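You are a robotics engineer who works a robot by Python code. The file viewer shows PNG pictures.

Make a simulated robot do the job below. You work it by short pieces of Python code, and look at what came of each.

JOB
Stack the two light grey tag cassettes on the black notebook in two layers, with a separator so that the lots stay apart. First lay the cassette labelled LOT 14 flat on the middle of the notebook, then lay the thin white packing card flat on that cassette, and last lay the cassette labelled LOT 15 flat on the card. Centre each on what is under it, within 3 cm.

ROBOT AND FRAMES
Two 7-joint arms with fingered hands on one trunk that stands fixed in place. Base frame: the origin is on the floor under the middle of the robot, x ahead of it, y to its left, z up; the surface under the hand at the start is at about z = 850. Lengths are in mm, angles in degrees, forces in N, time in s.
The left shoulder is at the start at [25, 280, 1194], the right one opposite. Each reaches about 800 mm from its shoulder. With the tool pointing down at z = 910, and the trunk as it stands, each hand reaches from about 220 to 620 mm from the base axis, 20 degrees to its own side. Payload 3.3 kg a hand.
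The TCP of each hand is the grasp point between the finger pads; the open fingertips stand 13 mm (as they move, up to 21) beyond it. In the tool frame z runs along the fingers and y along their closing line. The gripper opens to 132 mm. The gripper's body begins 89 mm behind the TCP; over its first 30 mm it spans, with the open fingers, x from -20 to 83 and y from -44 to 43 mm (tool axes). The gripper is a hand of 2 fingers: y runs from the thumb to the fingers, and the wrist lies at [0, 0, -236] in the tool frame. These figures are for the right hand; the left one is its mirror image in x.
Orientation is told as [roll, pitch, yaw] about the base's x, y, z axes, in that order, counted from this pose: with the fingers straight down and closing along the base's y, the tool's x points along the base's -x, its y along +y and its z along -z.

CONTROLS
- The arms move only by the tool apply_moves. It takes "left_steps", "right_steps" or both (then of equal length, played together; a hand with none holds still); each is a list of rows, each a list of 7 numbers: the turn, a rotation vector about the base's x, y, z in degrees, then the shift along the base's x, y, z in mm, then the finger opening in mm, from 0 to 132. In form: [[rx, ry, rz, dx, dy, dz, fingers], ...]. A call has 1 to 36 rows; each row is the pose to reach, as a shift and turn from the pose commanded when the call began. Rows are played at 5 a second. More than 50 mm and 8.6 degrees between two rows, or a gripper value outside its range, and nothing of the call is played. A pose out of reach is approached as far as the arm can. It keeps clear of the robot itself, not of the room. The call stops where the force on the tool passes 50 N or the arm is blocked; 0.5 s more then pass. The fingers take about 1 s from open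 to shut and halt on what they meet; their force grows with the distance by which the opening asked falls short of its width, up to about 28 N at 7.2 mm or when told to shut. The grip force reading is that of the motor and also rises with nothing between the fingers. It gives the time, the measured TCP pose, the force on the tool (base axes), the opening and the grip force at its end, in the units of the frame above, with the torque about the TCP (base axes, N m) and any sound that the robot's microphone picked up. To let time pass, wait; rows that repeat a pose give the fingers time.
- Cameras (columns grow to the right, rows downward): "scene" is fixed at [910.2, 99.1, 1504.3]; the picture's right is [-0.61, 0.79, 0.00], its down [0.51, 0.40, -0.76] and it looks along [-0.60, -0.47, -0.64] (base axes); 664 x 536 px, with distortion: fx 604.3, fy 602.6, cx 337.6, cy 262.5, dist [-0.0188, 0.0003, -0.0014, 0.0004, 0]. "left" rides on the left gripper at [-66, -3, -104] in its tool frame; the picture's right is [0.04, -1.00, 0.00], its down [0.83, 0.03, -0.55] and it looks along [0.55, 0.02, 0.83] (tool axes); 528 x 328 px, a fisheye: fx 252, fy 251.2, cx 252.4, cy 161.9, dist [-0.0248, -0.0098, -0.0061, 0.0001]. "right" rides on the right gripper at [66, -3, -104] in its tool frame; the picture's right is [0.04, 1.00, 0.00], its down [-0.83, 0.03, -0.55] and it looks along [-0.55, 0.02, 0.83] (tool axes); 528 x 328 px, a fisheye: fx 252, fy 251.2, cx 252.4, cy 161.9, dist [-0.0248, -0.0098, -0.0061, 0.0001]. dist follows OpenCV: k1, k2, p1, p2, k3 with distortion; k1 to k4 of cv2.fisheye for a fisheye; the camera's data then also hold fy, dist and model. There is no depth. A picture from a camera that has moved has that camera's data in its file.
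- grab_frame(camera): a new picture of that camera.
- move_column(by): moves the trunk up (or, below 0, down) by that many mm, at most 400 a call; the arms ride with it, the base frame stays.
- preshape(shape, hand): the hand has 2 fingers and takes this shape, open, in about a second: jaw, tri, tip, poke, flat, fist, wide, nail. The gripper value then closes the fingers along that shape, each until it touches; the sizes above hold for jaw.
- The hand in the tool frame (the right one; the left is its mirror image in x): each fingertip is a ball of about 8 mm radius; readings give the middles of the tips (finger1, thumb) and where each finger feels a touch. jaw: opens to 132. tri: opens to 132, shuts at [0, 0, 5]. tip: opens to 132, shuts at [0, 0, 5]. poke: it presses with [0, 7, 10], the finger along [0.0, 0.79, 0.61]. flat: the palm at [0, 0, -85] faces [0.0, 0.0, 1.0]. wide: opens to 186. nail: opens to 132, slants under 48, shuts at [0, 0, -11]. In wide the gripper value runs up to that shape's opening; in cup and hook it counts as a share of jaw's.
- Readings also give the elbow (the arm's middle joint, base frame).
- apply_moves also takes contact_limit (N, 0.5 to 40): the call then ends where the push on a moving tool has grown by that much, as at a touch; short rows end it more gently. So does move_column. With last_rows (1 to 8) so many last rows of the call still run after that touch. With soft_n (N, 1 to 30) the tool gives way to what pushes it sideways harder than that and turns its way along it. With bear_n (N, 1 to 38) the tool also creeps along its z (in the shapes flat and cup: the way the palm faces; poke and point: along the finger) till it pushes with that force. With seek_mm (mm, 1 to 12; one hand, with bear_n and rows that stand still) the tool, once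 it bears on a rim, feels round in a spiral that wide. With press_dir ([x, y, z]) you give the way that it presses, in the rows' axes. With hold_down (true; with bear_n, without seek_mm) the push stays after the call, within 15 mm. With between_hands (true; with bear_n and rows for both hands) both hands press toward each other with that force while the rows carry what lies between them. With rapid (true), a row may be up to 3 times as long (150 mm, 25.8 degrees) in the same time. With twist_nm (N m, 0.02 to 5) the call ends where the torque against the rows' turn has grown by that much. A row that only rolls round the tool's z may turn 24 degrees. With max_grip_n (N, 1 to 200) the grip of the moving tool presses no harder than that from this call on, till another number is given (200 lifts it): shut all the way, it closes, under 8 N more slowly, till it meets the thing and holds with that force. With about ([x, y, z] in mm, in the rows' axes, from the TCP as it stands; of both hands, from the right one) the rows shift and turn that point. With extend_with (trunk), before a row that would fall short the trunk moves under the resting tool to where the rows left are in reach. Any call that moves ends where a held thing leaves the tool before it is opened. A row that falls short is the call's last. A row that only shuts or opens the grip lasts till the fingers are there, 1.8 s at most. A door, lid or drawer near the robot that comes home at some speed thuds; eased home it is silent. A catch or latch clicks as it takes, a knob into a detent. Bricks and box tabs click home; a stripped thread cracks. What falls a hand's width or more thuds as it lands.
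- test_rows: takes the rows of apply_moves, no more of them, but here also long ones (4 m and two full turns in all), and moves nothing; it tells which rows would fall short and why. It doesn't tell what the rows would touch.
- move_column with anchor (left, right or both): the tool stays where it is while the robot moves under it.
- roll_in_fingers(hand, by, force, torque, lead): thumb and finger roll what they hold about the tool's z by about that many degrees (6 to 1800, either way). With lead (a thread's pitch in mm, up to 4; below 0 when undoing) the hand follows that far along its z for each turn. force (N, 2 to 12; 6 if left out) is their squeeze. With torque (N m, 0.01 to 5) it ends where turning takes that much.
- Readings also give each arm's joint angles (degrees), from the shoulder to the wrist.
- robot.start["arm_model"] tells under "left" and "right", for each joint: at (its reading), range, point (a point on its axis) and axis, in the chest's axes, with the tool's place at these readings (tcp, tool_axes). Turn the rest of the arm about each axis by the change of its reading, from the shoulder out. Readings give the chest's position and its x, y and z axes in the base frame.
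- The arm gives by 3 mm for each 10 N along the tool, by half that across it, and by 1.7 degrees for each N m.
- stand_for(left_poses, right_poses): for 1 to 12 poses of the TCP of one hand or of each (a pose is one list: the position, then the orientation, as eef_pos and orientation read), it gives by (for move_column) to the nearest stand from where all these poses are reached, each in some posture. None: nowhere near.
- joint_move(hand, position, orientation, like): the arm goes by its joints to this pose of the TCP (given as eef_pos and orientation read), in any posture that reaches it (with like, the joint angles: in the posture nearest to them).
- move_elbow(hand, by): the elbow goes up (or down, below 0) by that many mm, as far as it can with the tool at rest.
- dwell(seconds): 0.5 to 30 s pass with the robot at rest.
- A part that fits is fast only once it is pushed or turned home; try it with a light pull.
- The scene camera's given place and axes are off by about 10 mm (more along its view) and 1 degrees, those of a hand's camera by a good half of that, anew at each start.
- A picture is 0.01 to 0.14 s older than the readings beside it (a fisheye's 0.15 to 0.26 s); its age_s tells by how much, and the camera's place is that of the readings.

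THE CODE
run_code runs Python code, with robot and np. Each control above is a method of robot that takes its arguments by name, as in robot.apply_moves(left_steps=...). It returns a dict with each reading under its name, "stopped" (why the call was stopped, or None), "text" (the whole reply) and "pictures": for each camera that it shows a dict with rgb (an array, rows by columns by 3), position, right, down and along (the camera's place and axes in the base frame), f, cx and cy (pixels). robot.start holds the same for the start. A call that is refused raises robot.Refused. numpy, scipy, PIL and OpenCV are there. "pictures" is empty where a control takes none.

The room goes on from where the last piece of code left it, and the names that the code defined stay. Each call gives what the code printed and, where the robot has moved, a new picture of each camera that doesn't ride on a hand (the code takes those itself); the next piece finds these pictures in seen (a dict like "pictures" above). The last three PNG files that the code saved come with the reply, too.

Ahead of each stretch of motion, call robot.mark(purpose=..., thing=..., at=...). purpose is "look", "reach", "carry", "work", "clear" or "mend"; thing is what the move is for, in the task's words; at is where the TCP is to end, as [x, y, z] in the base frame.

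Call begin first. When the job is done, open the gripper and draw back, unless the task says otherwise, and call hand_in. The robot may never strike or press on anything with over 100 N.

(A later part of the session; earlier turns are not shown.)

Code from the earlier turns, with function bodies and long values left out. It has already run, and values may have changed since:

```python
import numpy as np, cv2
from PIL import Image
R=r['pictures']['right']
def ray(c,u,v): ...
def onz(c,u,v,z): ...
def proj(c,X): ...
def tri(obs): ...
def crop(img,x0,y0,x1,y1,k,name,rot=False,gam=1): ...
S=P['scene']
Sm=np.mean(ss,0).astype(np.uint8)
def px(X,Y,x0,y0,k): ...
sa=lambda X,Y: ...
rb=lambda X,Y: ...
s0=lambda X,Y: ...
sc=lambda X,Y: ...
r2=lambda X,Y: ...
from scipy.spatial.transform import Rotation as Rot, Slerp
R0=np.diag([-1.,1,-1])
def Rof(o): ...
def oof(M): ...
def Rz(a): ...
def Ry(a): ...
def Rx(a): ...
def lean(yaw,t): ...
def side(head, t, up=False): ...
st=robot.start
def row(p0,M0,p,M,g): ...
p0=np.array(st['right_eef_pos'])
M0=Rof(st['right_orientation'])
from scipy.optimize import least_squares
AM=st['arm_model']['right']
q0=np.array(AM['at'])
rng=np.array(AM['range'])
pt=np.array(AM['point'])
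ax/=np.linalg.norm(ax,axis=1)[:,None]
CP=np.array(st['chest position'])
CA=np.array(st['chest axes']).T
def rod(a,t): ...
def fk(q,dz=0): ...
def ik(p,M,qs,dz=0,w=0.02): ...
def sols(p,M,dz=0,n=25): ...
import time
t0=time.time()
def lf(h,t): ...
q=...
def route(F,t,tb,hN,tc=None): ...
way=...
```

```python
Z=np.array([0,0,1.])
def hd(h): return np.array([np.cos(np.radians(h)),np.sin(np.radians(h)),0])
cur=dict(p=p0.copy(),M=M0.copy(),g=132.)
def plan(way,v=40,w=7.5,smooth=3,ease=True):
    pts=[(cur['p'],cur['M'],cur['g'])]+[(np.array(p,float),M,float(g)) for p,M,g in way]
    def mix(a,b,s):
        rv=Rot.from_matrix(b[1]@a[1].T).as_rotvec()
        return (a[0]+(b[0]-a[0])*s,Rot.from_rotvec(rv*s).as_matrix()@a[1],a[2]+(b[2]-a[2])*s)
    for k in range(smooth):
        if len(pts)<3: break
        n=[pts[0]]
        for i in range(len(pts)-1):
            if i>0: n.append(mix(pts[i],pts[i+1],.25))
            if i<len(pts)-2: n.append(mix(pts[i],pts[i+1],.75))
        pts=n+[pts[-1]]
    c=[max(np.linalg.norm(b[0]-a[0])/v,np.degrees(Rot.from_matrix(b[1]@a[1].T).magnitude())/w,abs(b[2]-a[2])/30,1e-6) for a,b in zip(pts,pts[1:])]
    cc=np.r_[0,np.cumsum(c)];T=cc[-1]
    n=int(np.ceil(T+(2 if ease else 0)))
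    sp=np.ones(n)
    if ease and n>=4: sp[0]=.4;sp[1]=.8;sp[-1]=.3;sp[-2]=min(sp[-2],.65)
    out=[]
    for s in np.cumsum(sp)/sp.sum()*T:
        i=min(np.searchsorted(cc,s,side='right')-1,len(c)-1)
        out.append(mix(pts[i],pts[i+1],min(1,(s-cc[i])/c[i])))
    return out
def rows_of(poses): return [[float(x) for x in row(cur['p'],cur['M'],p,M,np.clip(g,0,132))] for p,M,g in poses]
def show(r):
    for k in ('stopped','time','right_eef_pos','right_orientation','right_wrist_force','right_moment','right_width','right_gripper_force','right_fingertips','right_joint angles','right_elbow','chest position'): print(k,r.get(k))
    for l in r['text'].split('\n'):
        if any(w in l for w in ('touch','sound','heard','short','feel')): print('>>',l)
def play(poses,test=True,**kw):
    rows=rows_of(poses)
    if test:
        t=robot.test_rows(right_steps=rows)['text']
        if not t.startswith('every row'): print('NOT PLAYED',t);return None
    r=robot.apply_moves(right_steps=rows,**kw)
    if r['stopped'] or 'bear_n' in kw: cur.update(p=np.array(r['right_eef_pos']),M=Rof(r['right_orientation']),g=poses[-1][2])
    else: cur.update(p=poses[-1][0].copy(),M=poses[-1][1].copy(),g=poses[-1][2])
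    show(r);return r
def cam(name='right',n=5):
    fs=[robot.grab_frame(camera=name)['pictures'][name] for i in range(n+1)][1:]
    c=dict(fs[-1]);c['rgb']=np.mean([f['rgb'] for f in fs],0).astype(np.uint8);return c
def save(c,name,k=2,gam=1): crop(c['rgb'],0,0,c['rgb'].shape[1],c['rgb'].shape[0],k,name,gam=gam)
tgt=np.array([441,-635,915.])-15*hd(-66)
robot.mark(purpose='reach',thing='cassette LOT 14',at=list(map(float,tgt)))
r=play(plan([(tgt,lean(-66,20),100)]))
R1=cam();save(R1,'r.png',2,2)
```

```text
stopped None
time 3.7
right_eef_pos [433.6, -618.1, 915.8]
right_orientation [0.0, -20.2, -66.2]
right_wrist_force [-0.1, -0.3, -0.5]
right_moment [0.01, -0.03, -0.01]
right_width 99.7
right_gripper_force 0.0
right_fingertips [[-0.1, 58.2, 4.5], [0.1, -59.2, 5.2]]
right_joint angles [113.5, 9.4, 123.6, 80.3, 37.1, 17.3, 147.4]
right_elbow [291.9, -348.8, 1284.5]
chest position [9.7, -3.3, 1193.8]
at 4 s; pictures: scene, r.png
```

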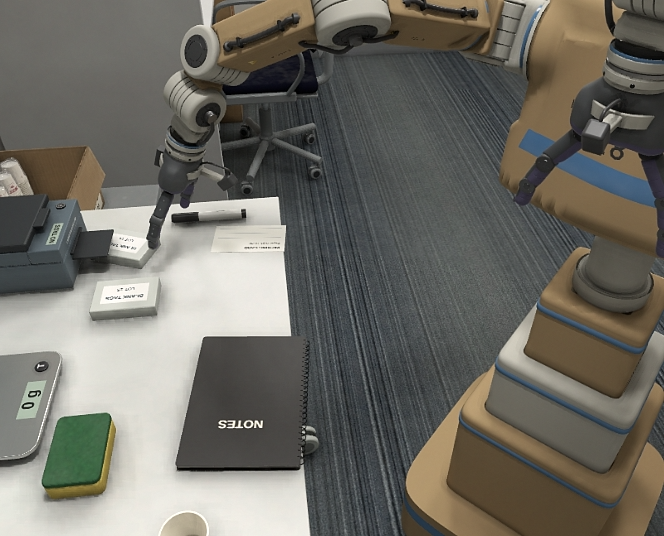

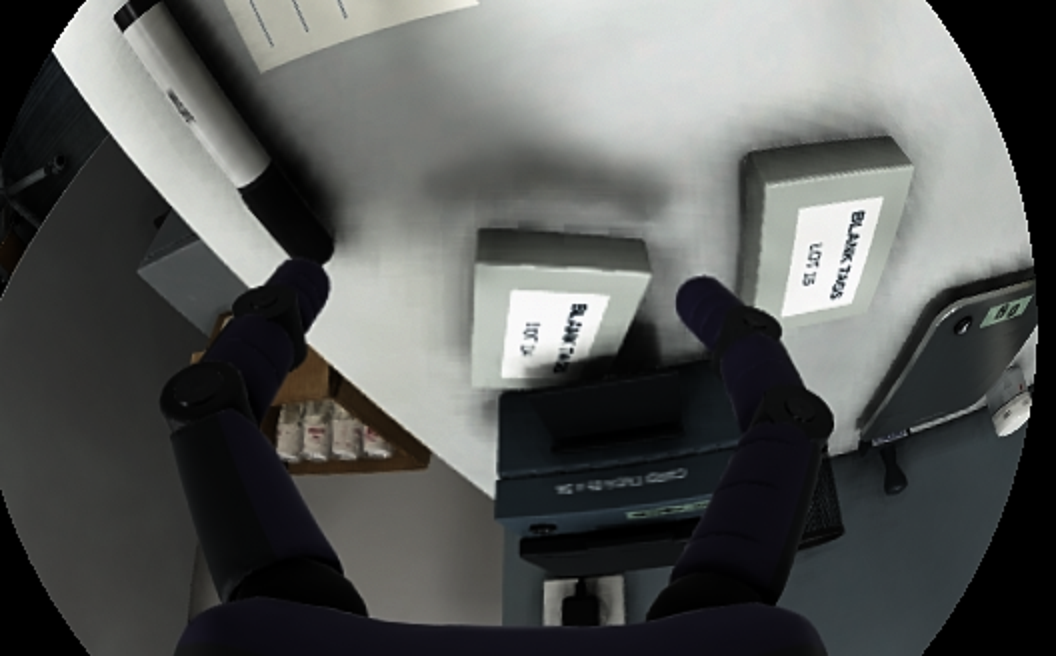

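```python
print(r['text'])
S1=cam('scene',8);R1=cam('right',8)
crop(S1['rgb'],50,190,210,330,7,'a.png')
crop(R1['rgb'],220,50,480,250,5,'b.png')
crop(Sm,50,190,210,330,7,'c.png')
print({a:b for a,b in R1.items() if a!='rgb'})
```

```text
time: 3.7
left_eef_pos: [346.5, -2.5, 1142.7]
left_orientation: [0.1, 0.1, 0.0]
left_wrist_force: [0.0, 0.2, -0.1]
left_moment: [0.0, -0.02, -0.05]
left_width: 131.9
left_gripper_force: 0.0
left_shape: jaw
left_fingertips: [[0.1, 73.3, 4.7], [-0.2, -75.7, 5.7]]
left_joint angles: [152.7, -15.8, -123.8, 74.9, -49.3, 69.2, -81.1]
left_elbow: [171.9, 176.5, 1426.1]
right_eef_pos: [433.6, -618.1, 915.8]
right_orientation: [0.0, -20.2, -66.2]
right_wrist_force: [-0.1, -0.3, -0.5]
right_moment: [0.01, -0.03, -0.01]
right_width: 99.7
right_gripper_force: 0.0
right_shape: jaw
right_fingertips: [[-0.1, 58.2, 4.5], [0.1, -59.2, 5.2]]
right_joint angles: [113.5, 9.4, 123.6, 80.3, 37.1, 17.3, 147.4]
right_elbow: [291.9, -348.8, 1284.5]
right joints allow a turn about the tool's z of: [40.0, -350.0]
trunk travel left (down, up): [-475.0, 286.0]
chest position: [9.7, -3.3, 1193.8]
chest axes: [[0.9996, 0.0001, -0.0296], [0.0, 1.0, 0.0021], [0.0296, -0.0021, 0.9996]]
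{'position': array([ 391.7, -529.8,  991. ]), 'right': array([ 0.9,  0.4, -0. ]), 'down': array([ 0.3, -0.5,  0.8]), 'along': array([ 0.3, -0.7, -0.6]), 'f': 252.0, 'cx': 252.4, 'cy': 161.9, 'fy': 251.2, 'dist': array([-0., -0., -0.,  0.]), 'model': 'fisheye', 'age_s': 0.225}
at 4 s; pictures: a.png, b.png, c.png
```

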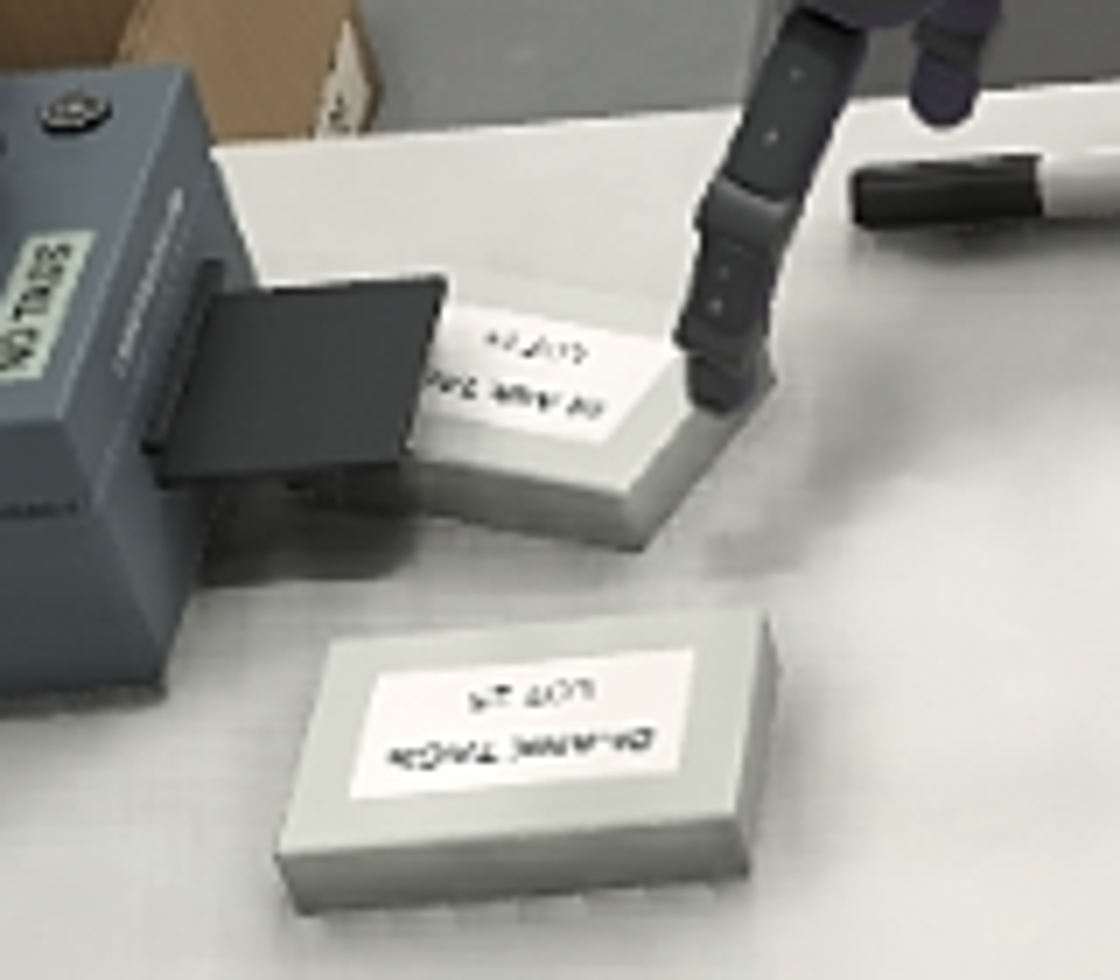

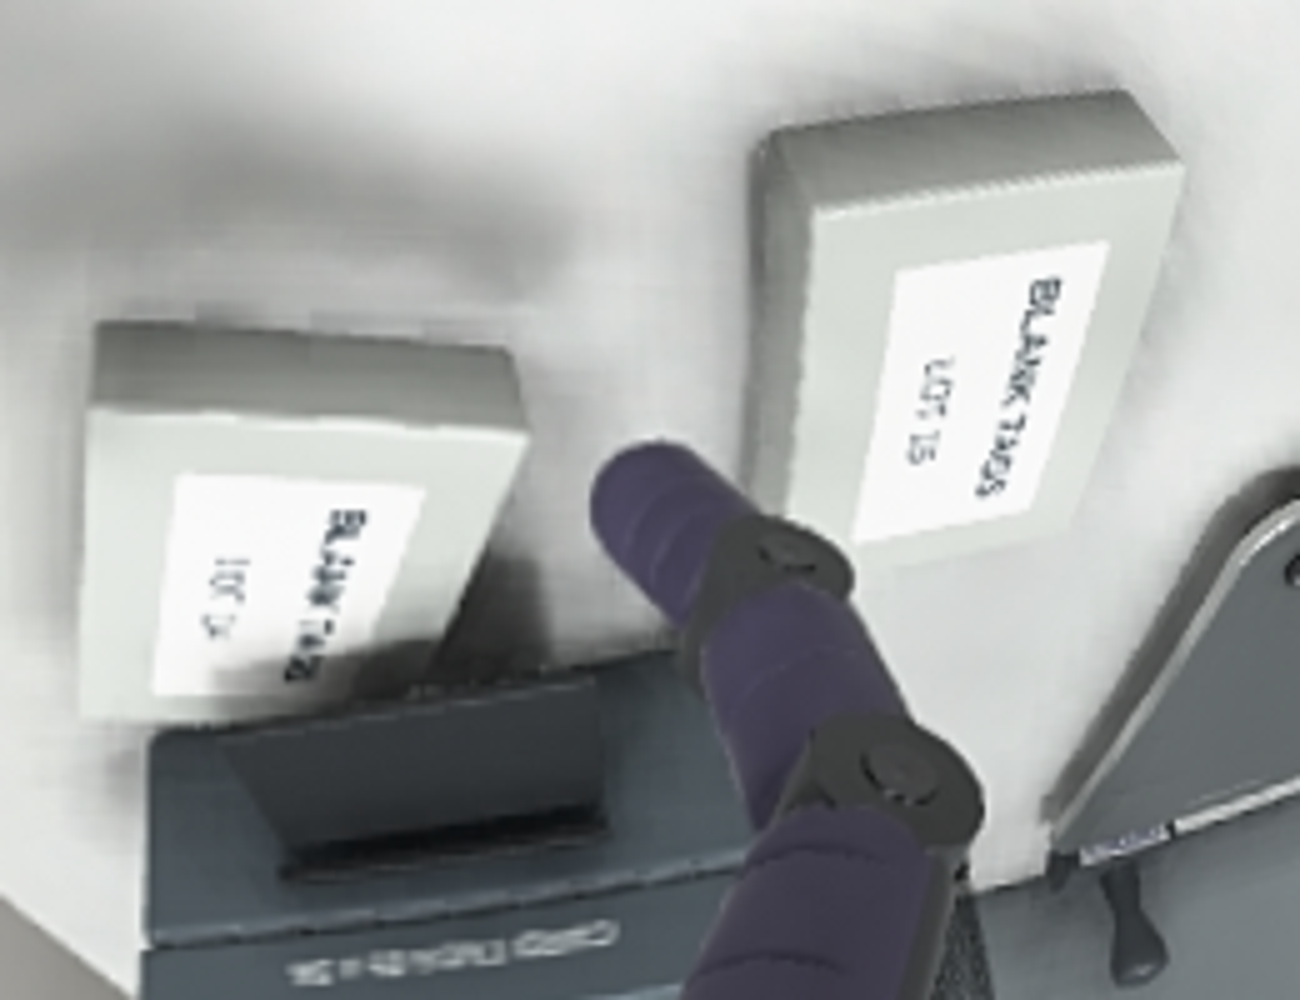

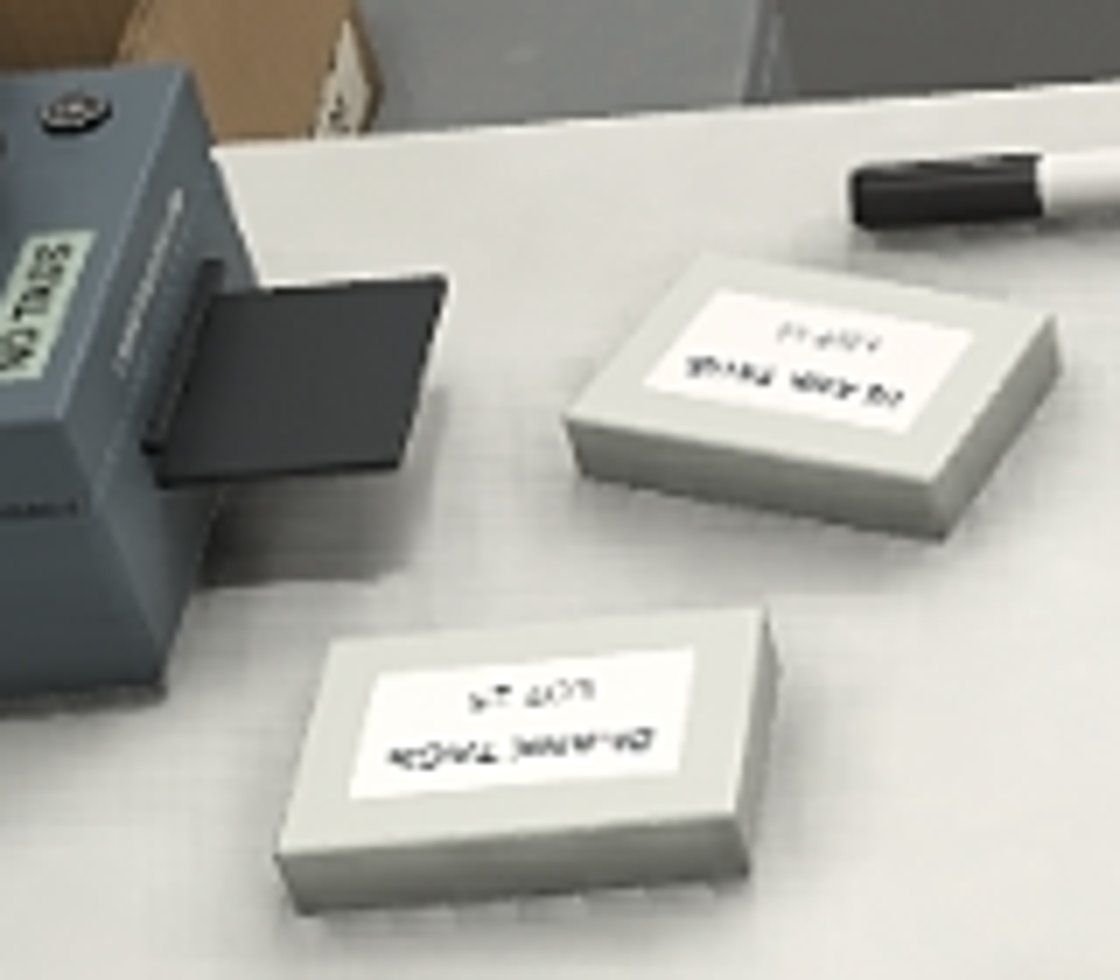

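```python
s7=lambda X,Y: px(X,Y,50,190,7)
b5=lambda X,Y: px(X,Y,220,50,5)
rd0=robot.start; rd1=r
def tool(rd,h='right'): return np.array(rd[h+'_eef_pos']),Rof(rd[h+'_orientation'])
def adj(c,d,T=None):
    c=dict(c)
    if T is None: dp=d[:3];Q=Rot.from_rotvec(d[3:],degrees=True).as_matrix()
    else: dp=T@d[:3];Q=Rot.from_rotvec(T@d[3:],degrees=True).as_matrix()
    c['position']=c['position']+dp
    for k in('right','down','along'): c[k]=Q@c[k]
    return c
def rect(c,h,L,W,z):  # corners: 0 near-left,1 far-left,2 far-right,3 near-right (seen along heading h)
    a=hd(h);b=hd(h+90);c=np.array([c[0],c[1],z])
    return np.array([c-a*L/2+b*W/2,c+a*L/2+b*W/2,c+a*L/2-b*W/2,c-a*L/2-b*W/2])
names=['zt','H','L','W','Ax','Ay','Ah','A2x','A2y','A2h','Bx','By','Bh','Cx','Cy','Ch','CL','CW','Nx','Ny','Nh','NL','NW','NH']
x0=[840,18,96,68,442,-635,-66,470,-680,-66,570,-583,-44,335,-545,-52,127,76,587,-302,-52,148,210,9]
views={'S':(S,None),'R':(R,tool(rd0)[1]),'R1':(R1,tool(rd1)[1])}
obs=[('S','A',0,sa(243,641)),('S','A',1,sa(712,722)),('S','A',2,sa(535,935)),('S','A',3,sa(92,850)),('S','Ab',0,sa(228,562)),('S','Ab',3,sa(75,780)),('S','Ab',1,sa(693,645)),
('R','A',0,rb(377,567)),('R','A',1,rb(168,682)),('R','A',2,rb(68,512)),('R','A',3,rb(272,363)),('R','Ab',0,rb(402,543)),('R','Ab',3,rb(299,350)),
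('S','B',0,sa(497,213)),('S','B',1,sa(1083,160)),('S','B',2,sa(1015,435)),('S','B',3,sa(460,478)),('S','Bb',0,sa(477,130)),('S','Bb',1,sa(1058,83)),
('R','B',0,rb(583,860)),('R','B',1,rb(430,1000)),('R','B',3,rb(421,724)),('R','Bb',0,rb(599,830)),('R','Bb',3,rb(441,699)),
('R1','B',0,b5(1186,163)),('R1','B',3,b5(815,213)),('R1','Bb',0,b5(1128,90)),('R1','Bb',3,b5(768,133)),('R1','B',1,b5(1066,532)),
('R1','A2',0,b5(529,433)),('R1','A2',3,b5(88,406)),('R1','A2b',0,b5(512,350)),('R1','A2b',3,b5(97,322)),('R1','A2',2,b5(80,718)),
('S','A2',0,s7(626,495)),('S','A2b',0,s7(640,550)),('S','A2b',3,s7(777,380)),
('S','C',2,s0(733,229)),('S','C',1,s0(705,359)),('S','C',0,s0(1073,358)),('S','C',3,s0(1081,226)),
('R','C',2,rb(241,190)),('R','C',1,rb(395,368)),('R','C',0,rb(737,66)),('R1','C',2,r2(262,73)),('R1','C',1,r2(481,6)),
('S','N',2,sc(258,98)),('S','N',3,sc(878,100)),('S','N',0,sc(843,877)),('S','N',1,sc(90,877)),('R','N',2,r2(480,333)),('R','N',1,r2(606,471))]
def tip(rd,i,h='right'):
    p,M=tool(rd,h);return p+M@np.array(rd[h+'_fingertips'][i])
fixed=[('S',tip(rd1,0),s7(722,384)),('S',tip(rd1,1),s7(944,95)),('R1',tip(rd1,0),b5(655,505)),('R1',tip(rd1,1),r2(302,285)),('R',tip(rd0,0),r2(748,305)),('R',tip(rd0,1),r2(253,285)),
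('S',tip(rd0,0),(315,194)),('S',tip(rd0,1),(236,159)),('S',tip(rd0,1,'left'),(521,198))]
def geo(v):
    g={}
    for n in('A','A2','B'):
        g[n]=rect((v[n+'x'],v[n+'y']),v[n+'h'],v['L'],v['W'],v['zt']+v['H']);g[n+'b']=g[n]-Z*v['H']
    g['C']=rect((v['Cx'],v['Cy']),v['Ch'],v['CL'],v['CW'],v['zt']+.5)
    g['N']=rect((v['Nx'],v['Ny']),v['Nh'],v['NL'],v['NW'],v['zt']+v['NH'])
    return g
def res(x,verbose=False):
    v=dict(zip(names,x[12:]));g=geo(v);cs={k:adj(c,x[:6] if T is None else x[6:12],T) for k,(c,T) in views.items()}
    o=[]
    for k,n,i,uv in obs:
        e=proj(cs[k],g[n][i])[0]-uv;o+=list(e/.6)
        if verbose and np.abs(e).max()>1.2: print(k,n,i,e)
    for k,X,uv in fixed:
        e=proj(cs[k],X)[0]-uv;o+=list(e/1.5)
        if verbose: print(k,'tip',e)
    o+=list(x[:3]/10)+list(x[3:6]/.8)+list(x[6:9]/4)+list(x[9:12]/.5)
    return np.array(o)
sol=least_squares(res,np.r_[np.zeros(12),x0],loss='soft_l1');res(sol.x,True)
V=dict(zip(names,sol.x[12:]));print(sol.x[:12],{k:round(float(a),1) for k,a in V.items()})
print(np.sqrt(np.diag(np.linalg.inv(sol.jac.T@sol.jac))))
dS,dH=sol.x[:6],sol.x[6:12]
Sa=adj(S,dS);R1a=adj(R1,dH,tool(rd1)[1])
for a,b in [(s7(445,278),b5(215,737)),(s7(398,462),b5(598,679)),(s7(160,480),b5(603,815)),(s7(215,293),b5(283,850))]: print('tray',tri([(Sa,*a),(R1a,*b)]))
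print(geo(V)['A2'])
```

```text
S tip [ 0.4 -0.5]
S tip [0.5 0.5]
R1 tip [3.6 0.2]
R1 tip [-0.7 -1. ]
R tip [0.4 0.2]
R tip [-0.3 -0.5]
S tip [-1.1 -0.2]
S tip [-1.   0.1]
S tip [1.  0.8]
[-11.4   1.7   2.3  -0.2  -0.1   0.2   3.5  -1.7  -8.   -0.   -0.9  -0.4] {'zt': 851.6, 'H': 18.5, 'L': 96.5, 'W': 68.2, 'Ax': 441.9, 'Ay': -633.1, 'Ah': -66.8, 'A2x': 488.1, 'A2y': -686.8, 'A2h': -67.2, 'Bx': 565.3, 'By': -581.0, 'Bh': -44.9, 'Cx': 331.0, 'Cy': -544.9, 'Ch': -51.3, 'CL': 126.9, 'CW': 75.2, 'Nx': 583.1, 'Ny': -300.9, 'Nh': -51.7, 'NL': 149.2, 'NW': 210.0, 'NH': 8.8}
[5.1 3.1 3.9 0.2 0.2 0.2 0.8 0.8 0.9 0.2 0.2 0.2 1.2 0.4 0.6 0.5 0.8 1.2
 0.4 0.9 1.4 0.5 1.1 1.3 0.4 0.7 0.9 0.4 0.8 0.7 1.9 1.3 0.3 1.2 1.4 1.2]
tray (array([ 487.9, -709. ,  888.9]), [0.1, 0.1])
tray (array([ 538.2, -658. ,  889.4]), [0.2, 0.2])
tray (array([ 576.3, -695.7,  891.9]), [2.0, 2.0])
tray (array([ 526.5, -747.7,  890.1]), [0.5, 0.5])
[[ 500.8 -629.1  870. ]
 [ 538.2 -718.1  870. ]
 [ 475.4 -744.5  870. ]
 [ 438.  -655.5  870. ]]
at 4 s; pictures: none, as the robot has not moved
```

```python
last=r
def sync(r): cur.update(p=np.array(r['right_eef_pos']),M=Rof(r['right_orientation']))
sync(r)
def hcam(n=5):
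    return adj(cam('right',n),dH,tool(last)[1])
def scam(n=5): return adj(cam('scene',n),dS)
def overlay(c,polys,name,box=None,k=2,gam=1):
    h,w=c['rgb'].shape[:2];x0,y0,x1,y1=box or (0,0,w,h)
    a=(255*(c['rgb'][y0:y1,x0:x1]/255)**gam).astype(np.uint8)
    im=cv2.resize(a,None,fx=k,fy=k,interpolation=cv2.INTER_CUBIC)
    for P_ in polys:
        for u,v in proj(c,P_): cv2.circle(im,(int(round((u-x0+.5)*k-.5)),int(round((v-y0+.5)*k-.5))),3,(255,0,0),-1)
    Image.fromarray(im).save(name)
hA=-67.2;MA=lean(hA,25)
ball=np.array([488.1,-686.8,862.])-20*hd(hA)
gA=ball-5*MA[:,2]
robot.mark(purpose='reach',thing='cassette LOT 14',at=list(map(float,gA)))
last=play(plan([(gA-38*MA[:,2],MA,88),(gA,MA,88)],v=16))
print(gA)
R2=hcam();g=geo(V);overlay(R2,[g['A2'],g['A2b'],g['B'],g['Bb']],'r.png')
S2=scam();overlay(S2,[g['A2'],g['A2b'],[tip(last,0),tip(last,1)]],'a.png',(50,170,210,310),7)
```

```text
stopped None
time 5.7
right_eef_pos [478.2, -668.0, 866.9]
right_orientation [0.0, -24.8, -67.0]
right_wrist_force [-0.1, -0.5, -0.2]
right_moment [0.02, 0.0, 0.02]
right_width 86.4
right_gripper_force 0.1
right_fingertips [[0.0, 52.4, 5.2], [0.6, -53.2, 4.4]]
right_joint angles [100.7, 19.4, 130.4, 54.8, 30.4, 22.3, 154.5]
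right_elbow [289.7, -400.0, 1216.0]
chest position [9.9, -3.6, 1193.8]
[ 479.5 -666.4  866.5]
at 6 s; pictures: scene, r.png, a.png
```

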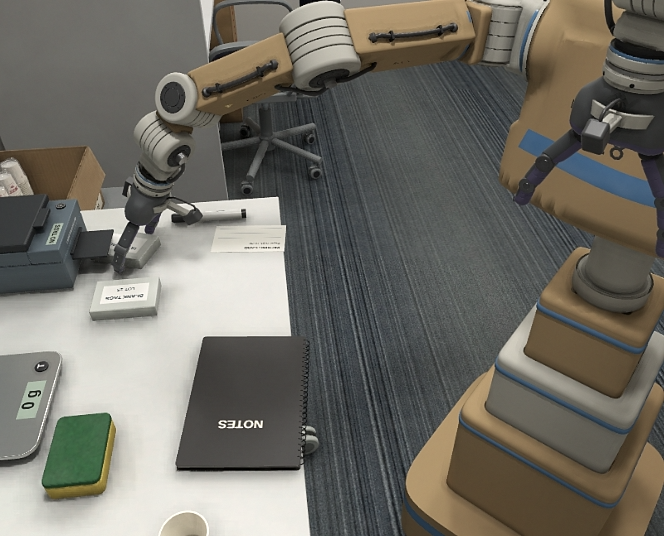

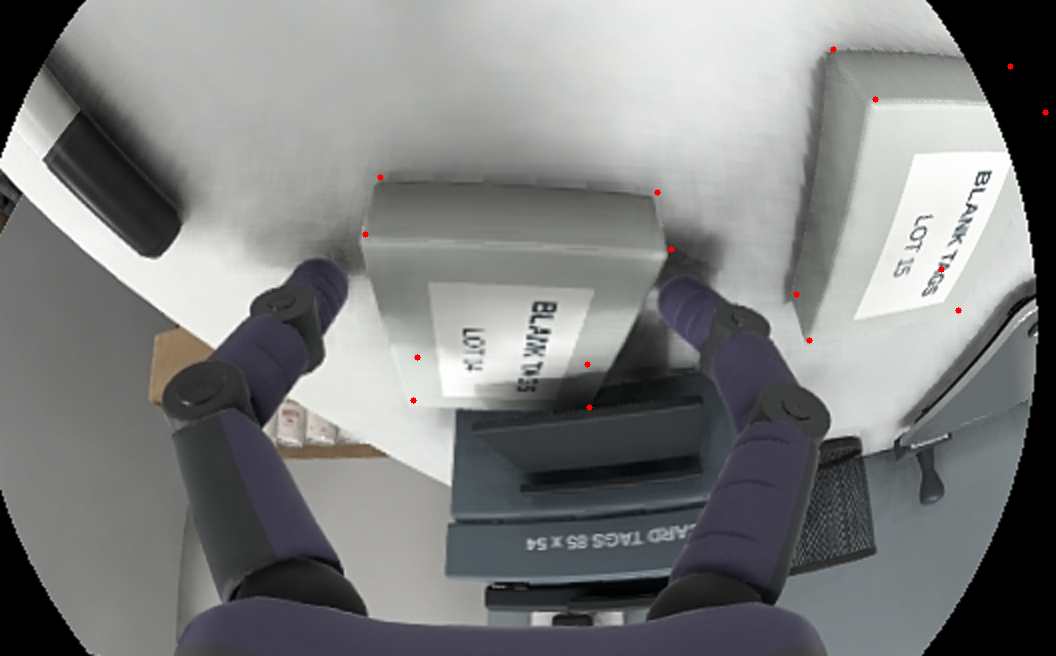

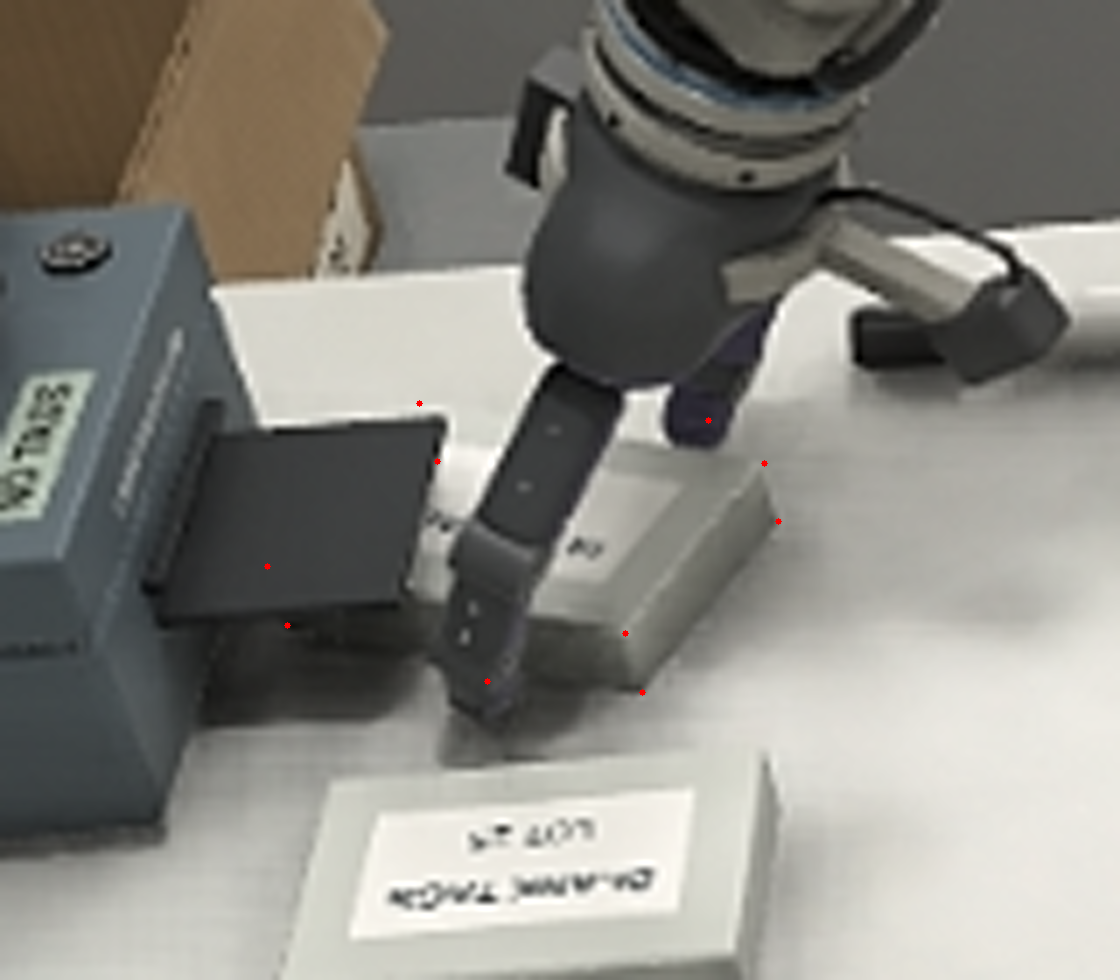

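```python
rd2=last
sync(last)
last=play([(cur['p'],cur['M'],50.)],test=False,max_grip_n=20)
print(last['text'])
R3=hcam();save(R3,'r.png')
rd3=last
```

```text
stopped None
time 6.8
right_eef_pos [478.2, -668.0, 866.8]
right_orientation [0.0, -24.8, -67.0]
right_wrist_force [-0.2, 0.1, -0.8]
right_moment [0.01, 0.0, 0.01]
right_width 63.3
right_gripper_force 19.7
right_fingertips [[-0.6, 37.0, 5.0], [-0.5, -43.2, 4.7]]
right_joint angles [100.7, 19.4, 130.4, 54.8, 30.4, 22.3, 154.5]
right_elbow [290.9, -394.7, 1218.7]
chest position [9.9, -3.7, 1193.8]
>> right_touch: [[-0.4, 31.6, 4.5], [0.4, -38.2, 5.5]]
time: 6.8
left_eef_pos: [346.3, -3.0, 1142.6]
left_orientation: [0.1, 0.1, 0.0]
left_wrist_force: [-0.8, 0.5, 0.0]
left_mean force: [-0.16, 0.09, 0.15]
left_moment: [0.02, 0.02, -0.03]
left_width: 131.9
left_gripper_force: 0.0
left_shape: jaw
left_fingertips: [[0.1, 73.3, 4.7], [-0.2, -75.7, 5.7]]
left_joint angles: [152.8, -15.8, -123.7, 75.0, -49.3, 69.2, -81.0]
left_elbow: [170.6, 177.6, 1423.9]
right_eef_pos: [478.2, -668.0, 866.8]
right_orientation: [0.0, -24.8, -67.0]
right_wrist_force: [-0.2, 0.1, -0.8]
right_mean force: [-0.07, -0.02, 0.05]
right_moment: [0.01, 0.0, 0.01]
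right_width: 63.3
right_gripper_force: 19.7
right_shape: jaw
right_fingertips: [[-0.6, 37.0, 5.0], [-0.5, -43.2, 4.7]]
right_touch: [[-0.4, 31.6, 4.5], [0.4, -38.2, 5.5]]
right_joint angles: [100.7, 19.4, 130.4, 54.8, 30.4, 22.3, 154.5]
right_elbow: [290.9, -394.7, 1218.7]
right joints allow a turn about the tool's z of: [30.0, -360.0]
trunk travel left (down, up): [-475.0, 286.0]
chest position: [9.9, -3.7, 1193.8]
chest axes: [[0.9996, 0.0001, -0.0298], [0.0, 1.0, 0.0024], [0.0298, -0.0024, 0.9996]]
at 7 s; pictures: scene, r.png
```

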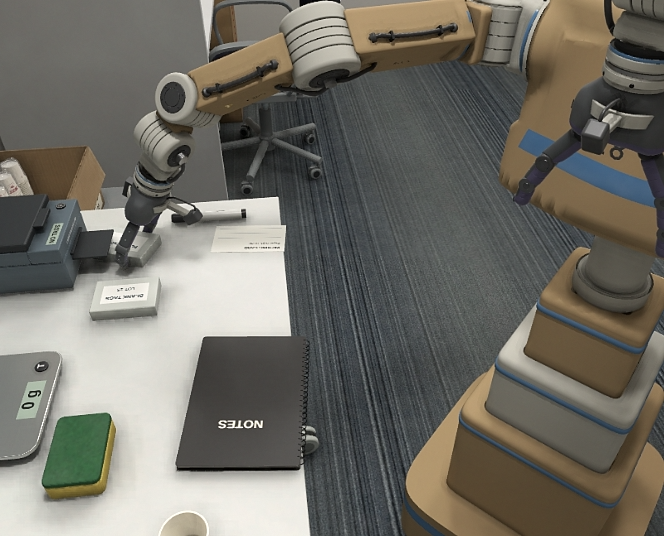

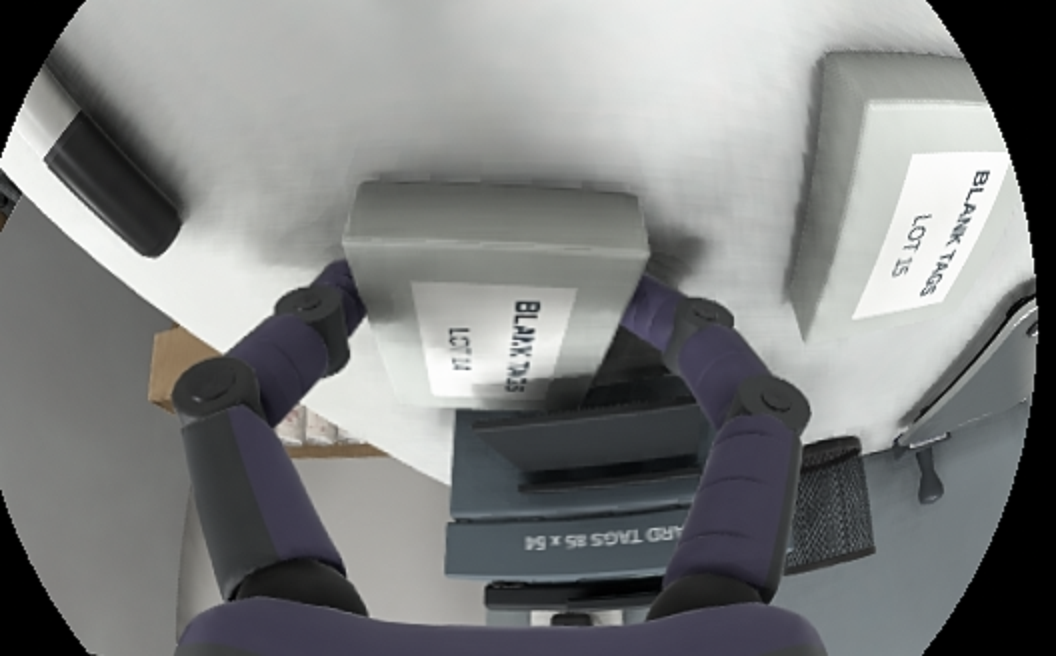

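```python
sync(last)
pA,MAg=tool(last)
cA=np.array([488.1,-686.8,851.6]);cA=cA+MAg[:,1]*(-3.2-(cA-pA)@MAg[:,1])
boxA=np.vstack([rect(cA,hA,96.5,68.2,851.6),rect(cA,hA,96.5,68.2,870.1)])
inA=(boxA-pA)@MAg; cinA=(cA-pA)@MAg
hN=38.3;Nc=np.array([583.1,-300.9,851.6+8.8])
MN=Rz(hN-hA)@MAg; pN=Nc-MN@cinA
w1=pA+5*Z+8*hd(125);w2=pA+7*Z+75*hd(125);w3=w2+25*hd(110)+45*Z
poses=plan([(w1,MAg,50),(w2,MAg,50),(w3,Rz(5)@MAg,50),(pN+50*Z-25*hd(60),MN,50),(pN+12*Z,MN,50)],v=28)
for p,M,_ in poses:
    b=inA@M.T+p
    print(p,'tray gap',round((1196-(b[:,0]-b[:,1]).max())/1.414),'bottom',round(b[:,2].min()),'top',round(b[:,2].max()),'B',round(np.linalg.norm(b[:,:2]-[507,-571],axis=1).min()))
print(pN,len(poses),robot.test_rows(right_steps=rows_of(poses))['text'])
```

```text
[ 472.6 -660.   870.7] tray gap -31 bottom 856 top 874 B 55
[ 460.4 -642.6  872.4] tray gap -10 bottom 857 top 876 B 45
[ 445.4 -620.8  874.8] tray gap 16 bottom 860 top 878 B 45
[ 433.6 -601.   887.2] tray gap 38 bottom 872 top 890 B 57
[ 432.3 -584.1  905.4] tray gap 52 bottom 890 top 909 B 61
[ 439.1 -564.8  912. ] tray gap 62 bottom 897 top 915 B 32
[ 447.  -546.3  915.6] tray gap 73 bottom 900 top 919 B 11
[ 455.3 -528.1  918. ] tray gap 78 bottom 903 top 921 B 31
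[ 463.8 -510.1  919.6] tray gap 81 bottom 904 top 923 B 9
[ 472.5 -492.2  920.8] tray gap 86 bottom 906 top 924 B 19
[ 481.2 -474.3  921.7] tray gap 91 bottom 907 top 925 B 48
[ 490.1 -456.6  922.2] tray gap 98 bottom 907 top 926 B 78
[ 499.  -438.8  922.6] tray gap 106 bottom 907 top 926 B 104
[ 508.1 -420.9  922.7] tray gap 115 bottom 908 top 926 B 114
[ 517.2 -402.7  922.5] tray gap 125 bottom 907 top 926 B 127
[ 526.5 -384.3  921.8] tray gap 136 bottom 907 top 925 B 143
[ 536.  -365.5  920.4] tray gap 149 bottom 905 top 924 B 162
[ 546.1 -345.7  917.2] tray gap 163 bottom 902 top 921 B 183
[ 557.  -324.9  907.5] tray gap 176 bottom 892 top 911 B 207
[ 562.3 -315.4  894.3] tray gap 180 bottom 879 top 898 B 217
[ 564.5 -311.6  887.6] tray gap 181 bottom 872 top 891 B 222
[ 564.5 -311.6  875.6] 21 every row is in reach
right fingertips at the last pose, as now bent (base frame): [[545.0, -280.0, 884.0], [594.0, -343.0, 884.0]]
at 7 s; pictures: scene
```

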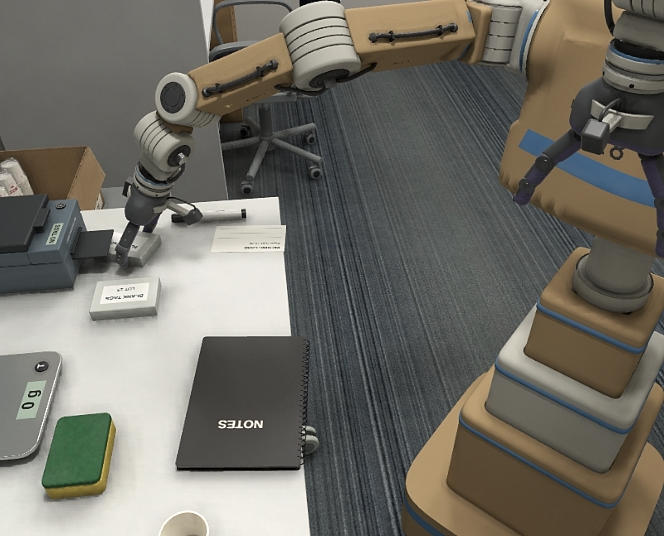

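```python
robot.mark(purpose='carry',thing='cassette LOT 14',at=list(map(float,pN)))
last=play(poses,test=False);rd4=last
R4=hcam();p,M=tool(last);overlay(R4,[inA@M.T+p,g['N']],'r.png')
S4=scam();overlay(S4,[inA@M.T+p,g['N']],'a.png',(150,300,340,490),5)
print(last['right_mean force'] if 'right_mean force' in last else '')
```

```text
stopped None
time 11.4
right_eef_pos [566.2, -310.3, 888.4]
right_orientation [-0.1, -25.0, 38.5]
right_wrist_force [0.3, 0.6, -0.7]
right_moment [-0.01, 0.01, 0.01]
right_width 63.2
right_gripper_force 20.0
right_fingertips [[-0.7, 37.5, 5.3], [0.5, -41.7, 4.0]]
right_joint angles [104.8, -6.1, 128.3, 64.7, 64.8, 2.3, 81.3]
right_elbow [312.5, -273.5, 1245.0]
chest position [10.6, -1.7, 1191.1]
>> right_touch: [[0.5, 32.9, 5.7], [0.9, -36.7, 4.1]]
at 11 s; pictures: scene, r.png, a.png
```

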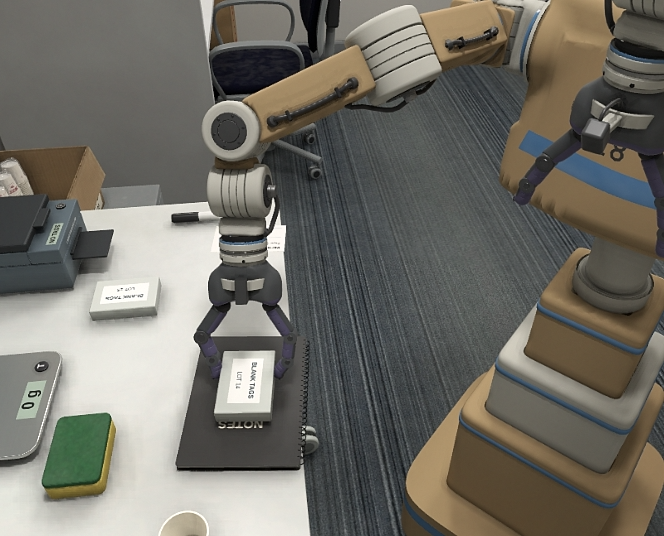

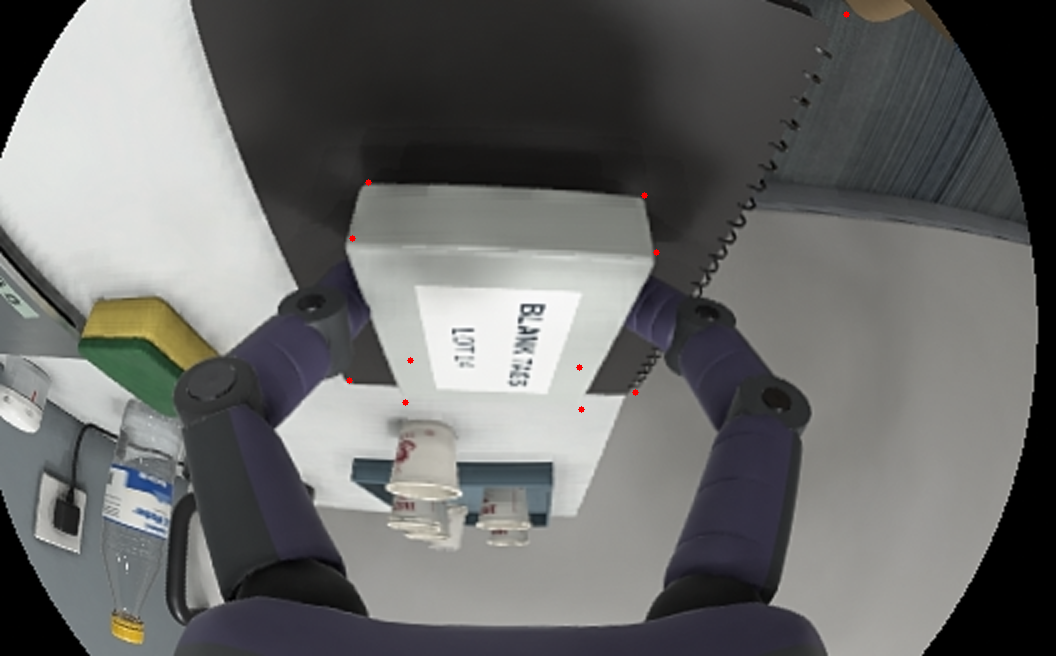

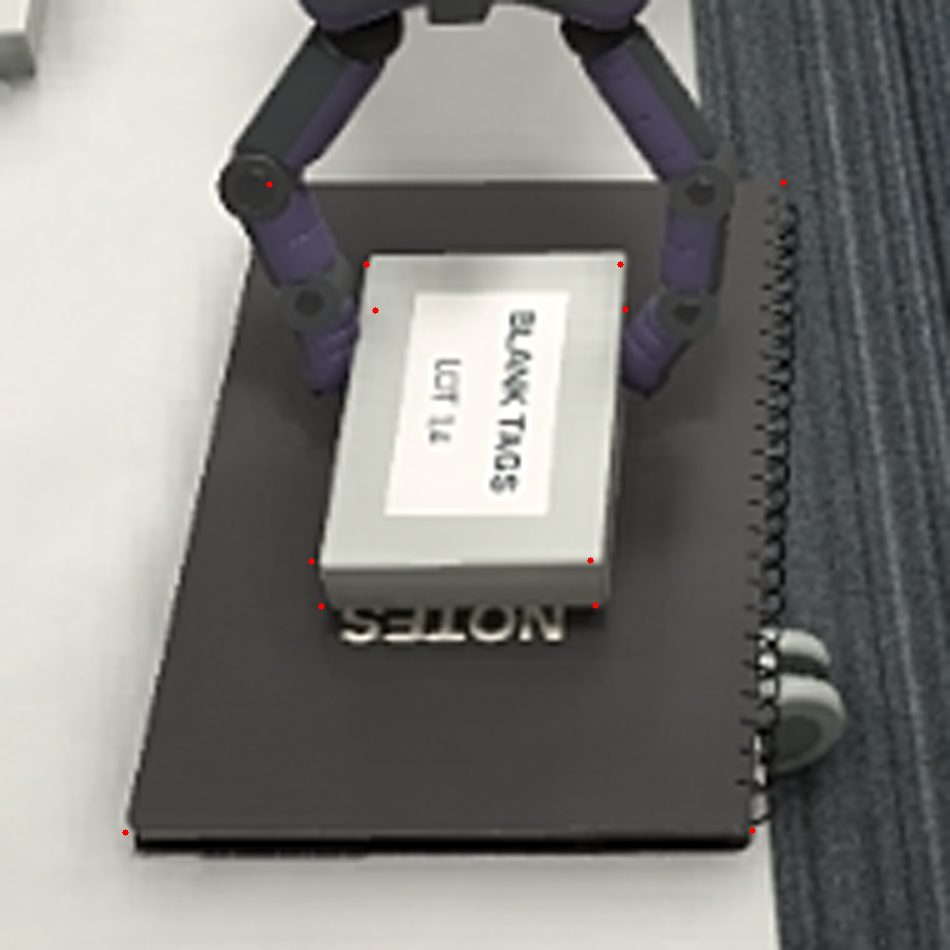

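```python
sync(last)
tg=pN-1.0*hd(128)
ps=[(np.r_[tg[:2],z],cur['M'],50.) for z in (883,879,876.5,875,873.5,872)]
last=play(ps,test=False,contact_limit=4);rd5=last
R5=hcam();p,M=tool(last);overlay(R5,[inA@M.T+p,g['N']],'r.png')
S5=scam();overlay(S5,[inA@M.T+p,g['N']],'a.png',(150,300,340,490),5)
```

```text
stopped stopped in row 4 (right hand): the force on the tool changed by as much as was asked; the commanded pose now lies on the row's line, as far along as the tool got
time 12.7
right_eef_pos [565.5, -312.6, 879.5]
right_orientation [-0.1, -25.0, 38.5]
right_wrist_force [0.3, -0.1, 0.5]
right_moment [0.02, -0.01, -0.01]
right_width 63.2
right_gripper_force 20.3
right_fingertips [[-0.7, 37.5, 5.3], [0.5, -41.7, 4.0]]
right_joint angles [103.6, -5.6, 128.5, 64.3, 64.2, 1.6, 80.9]
right_elbow [316.4, -272.6, 1236.1]
chest position [10.5, -1.7, 1191.1]
>> right_touch: [[0.5, 32.2, 5.0], [0.1, -37.2, 3.8]]
at 13 s; pictures: scene, r.png, a.png
```

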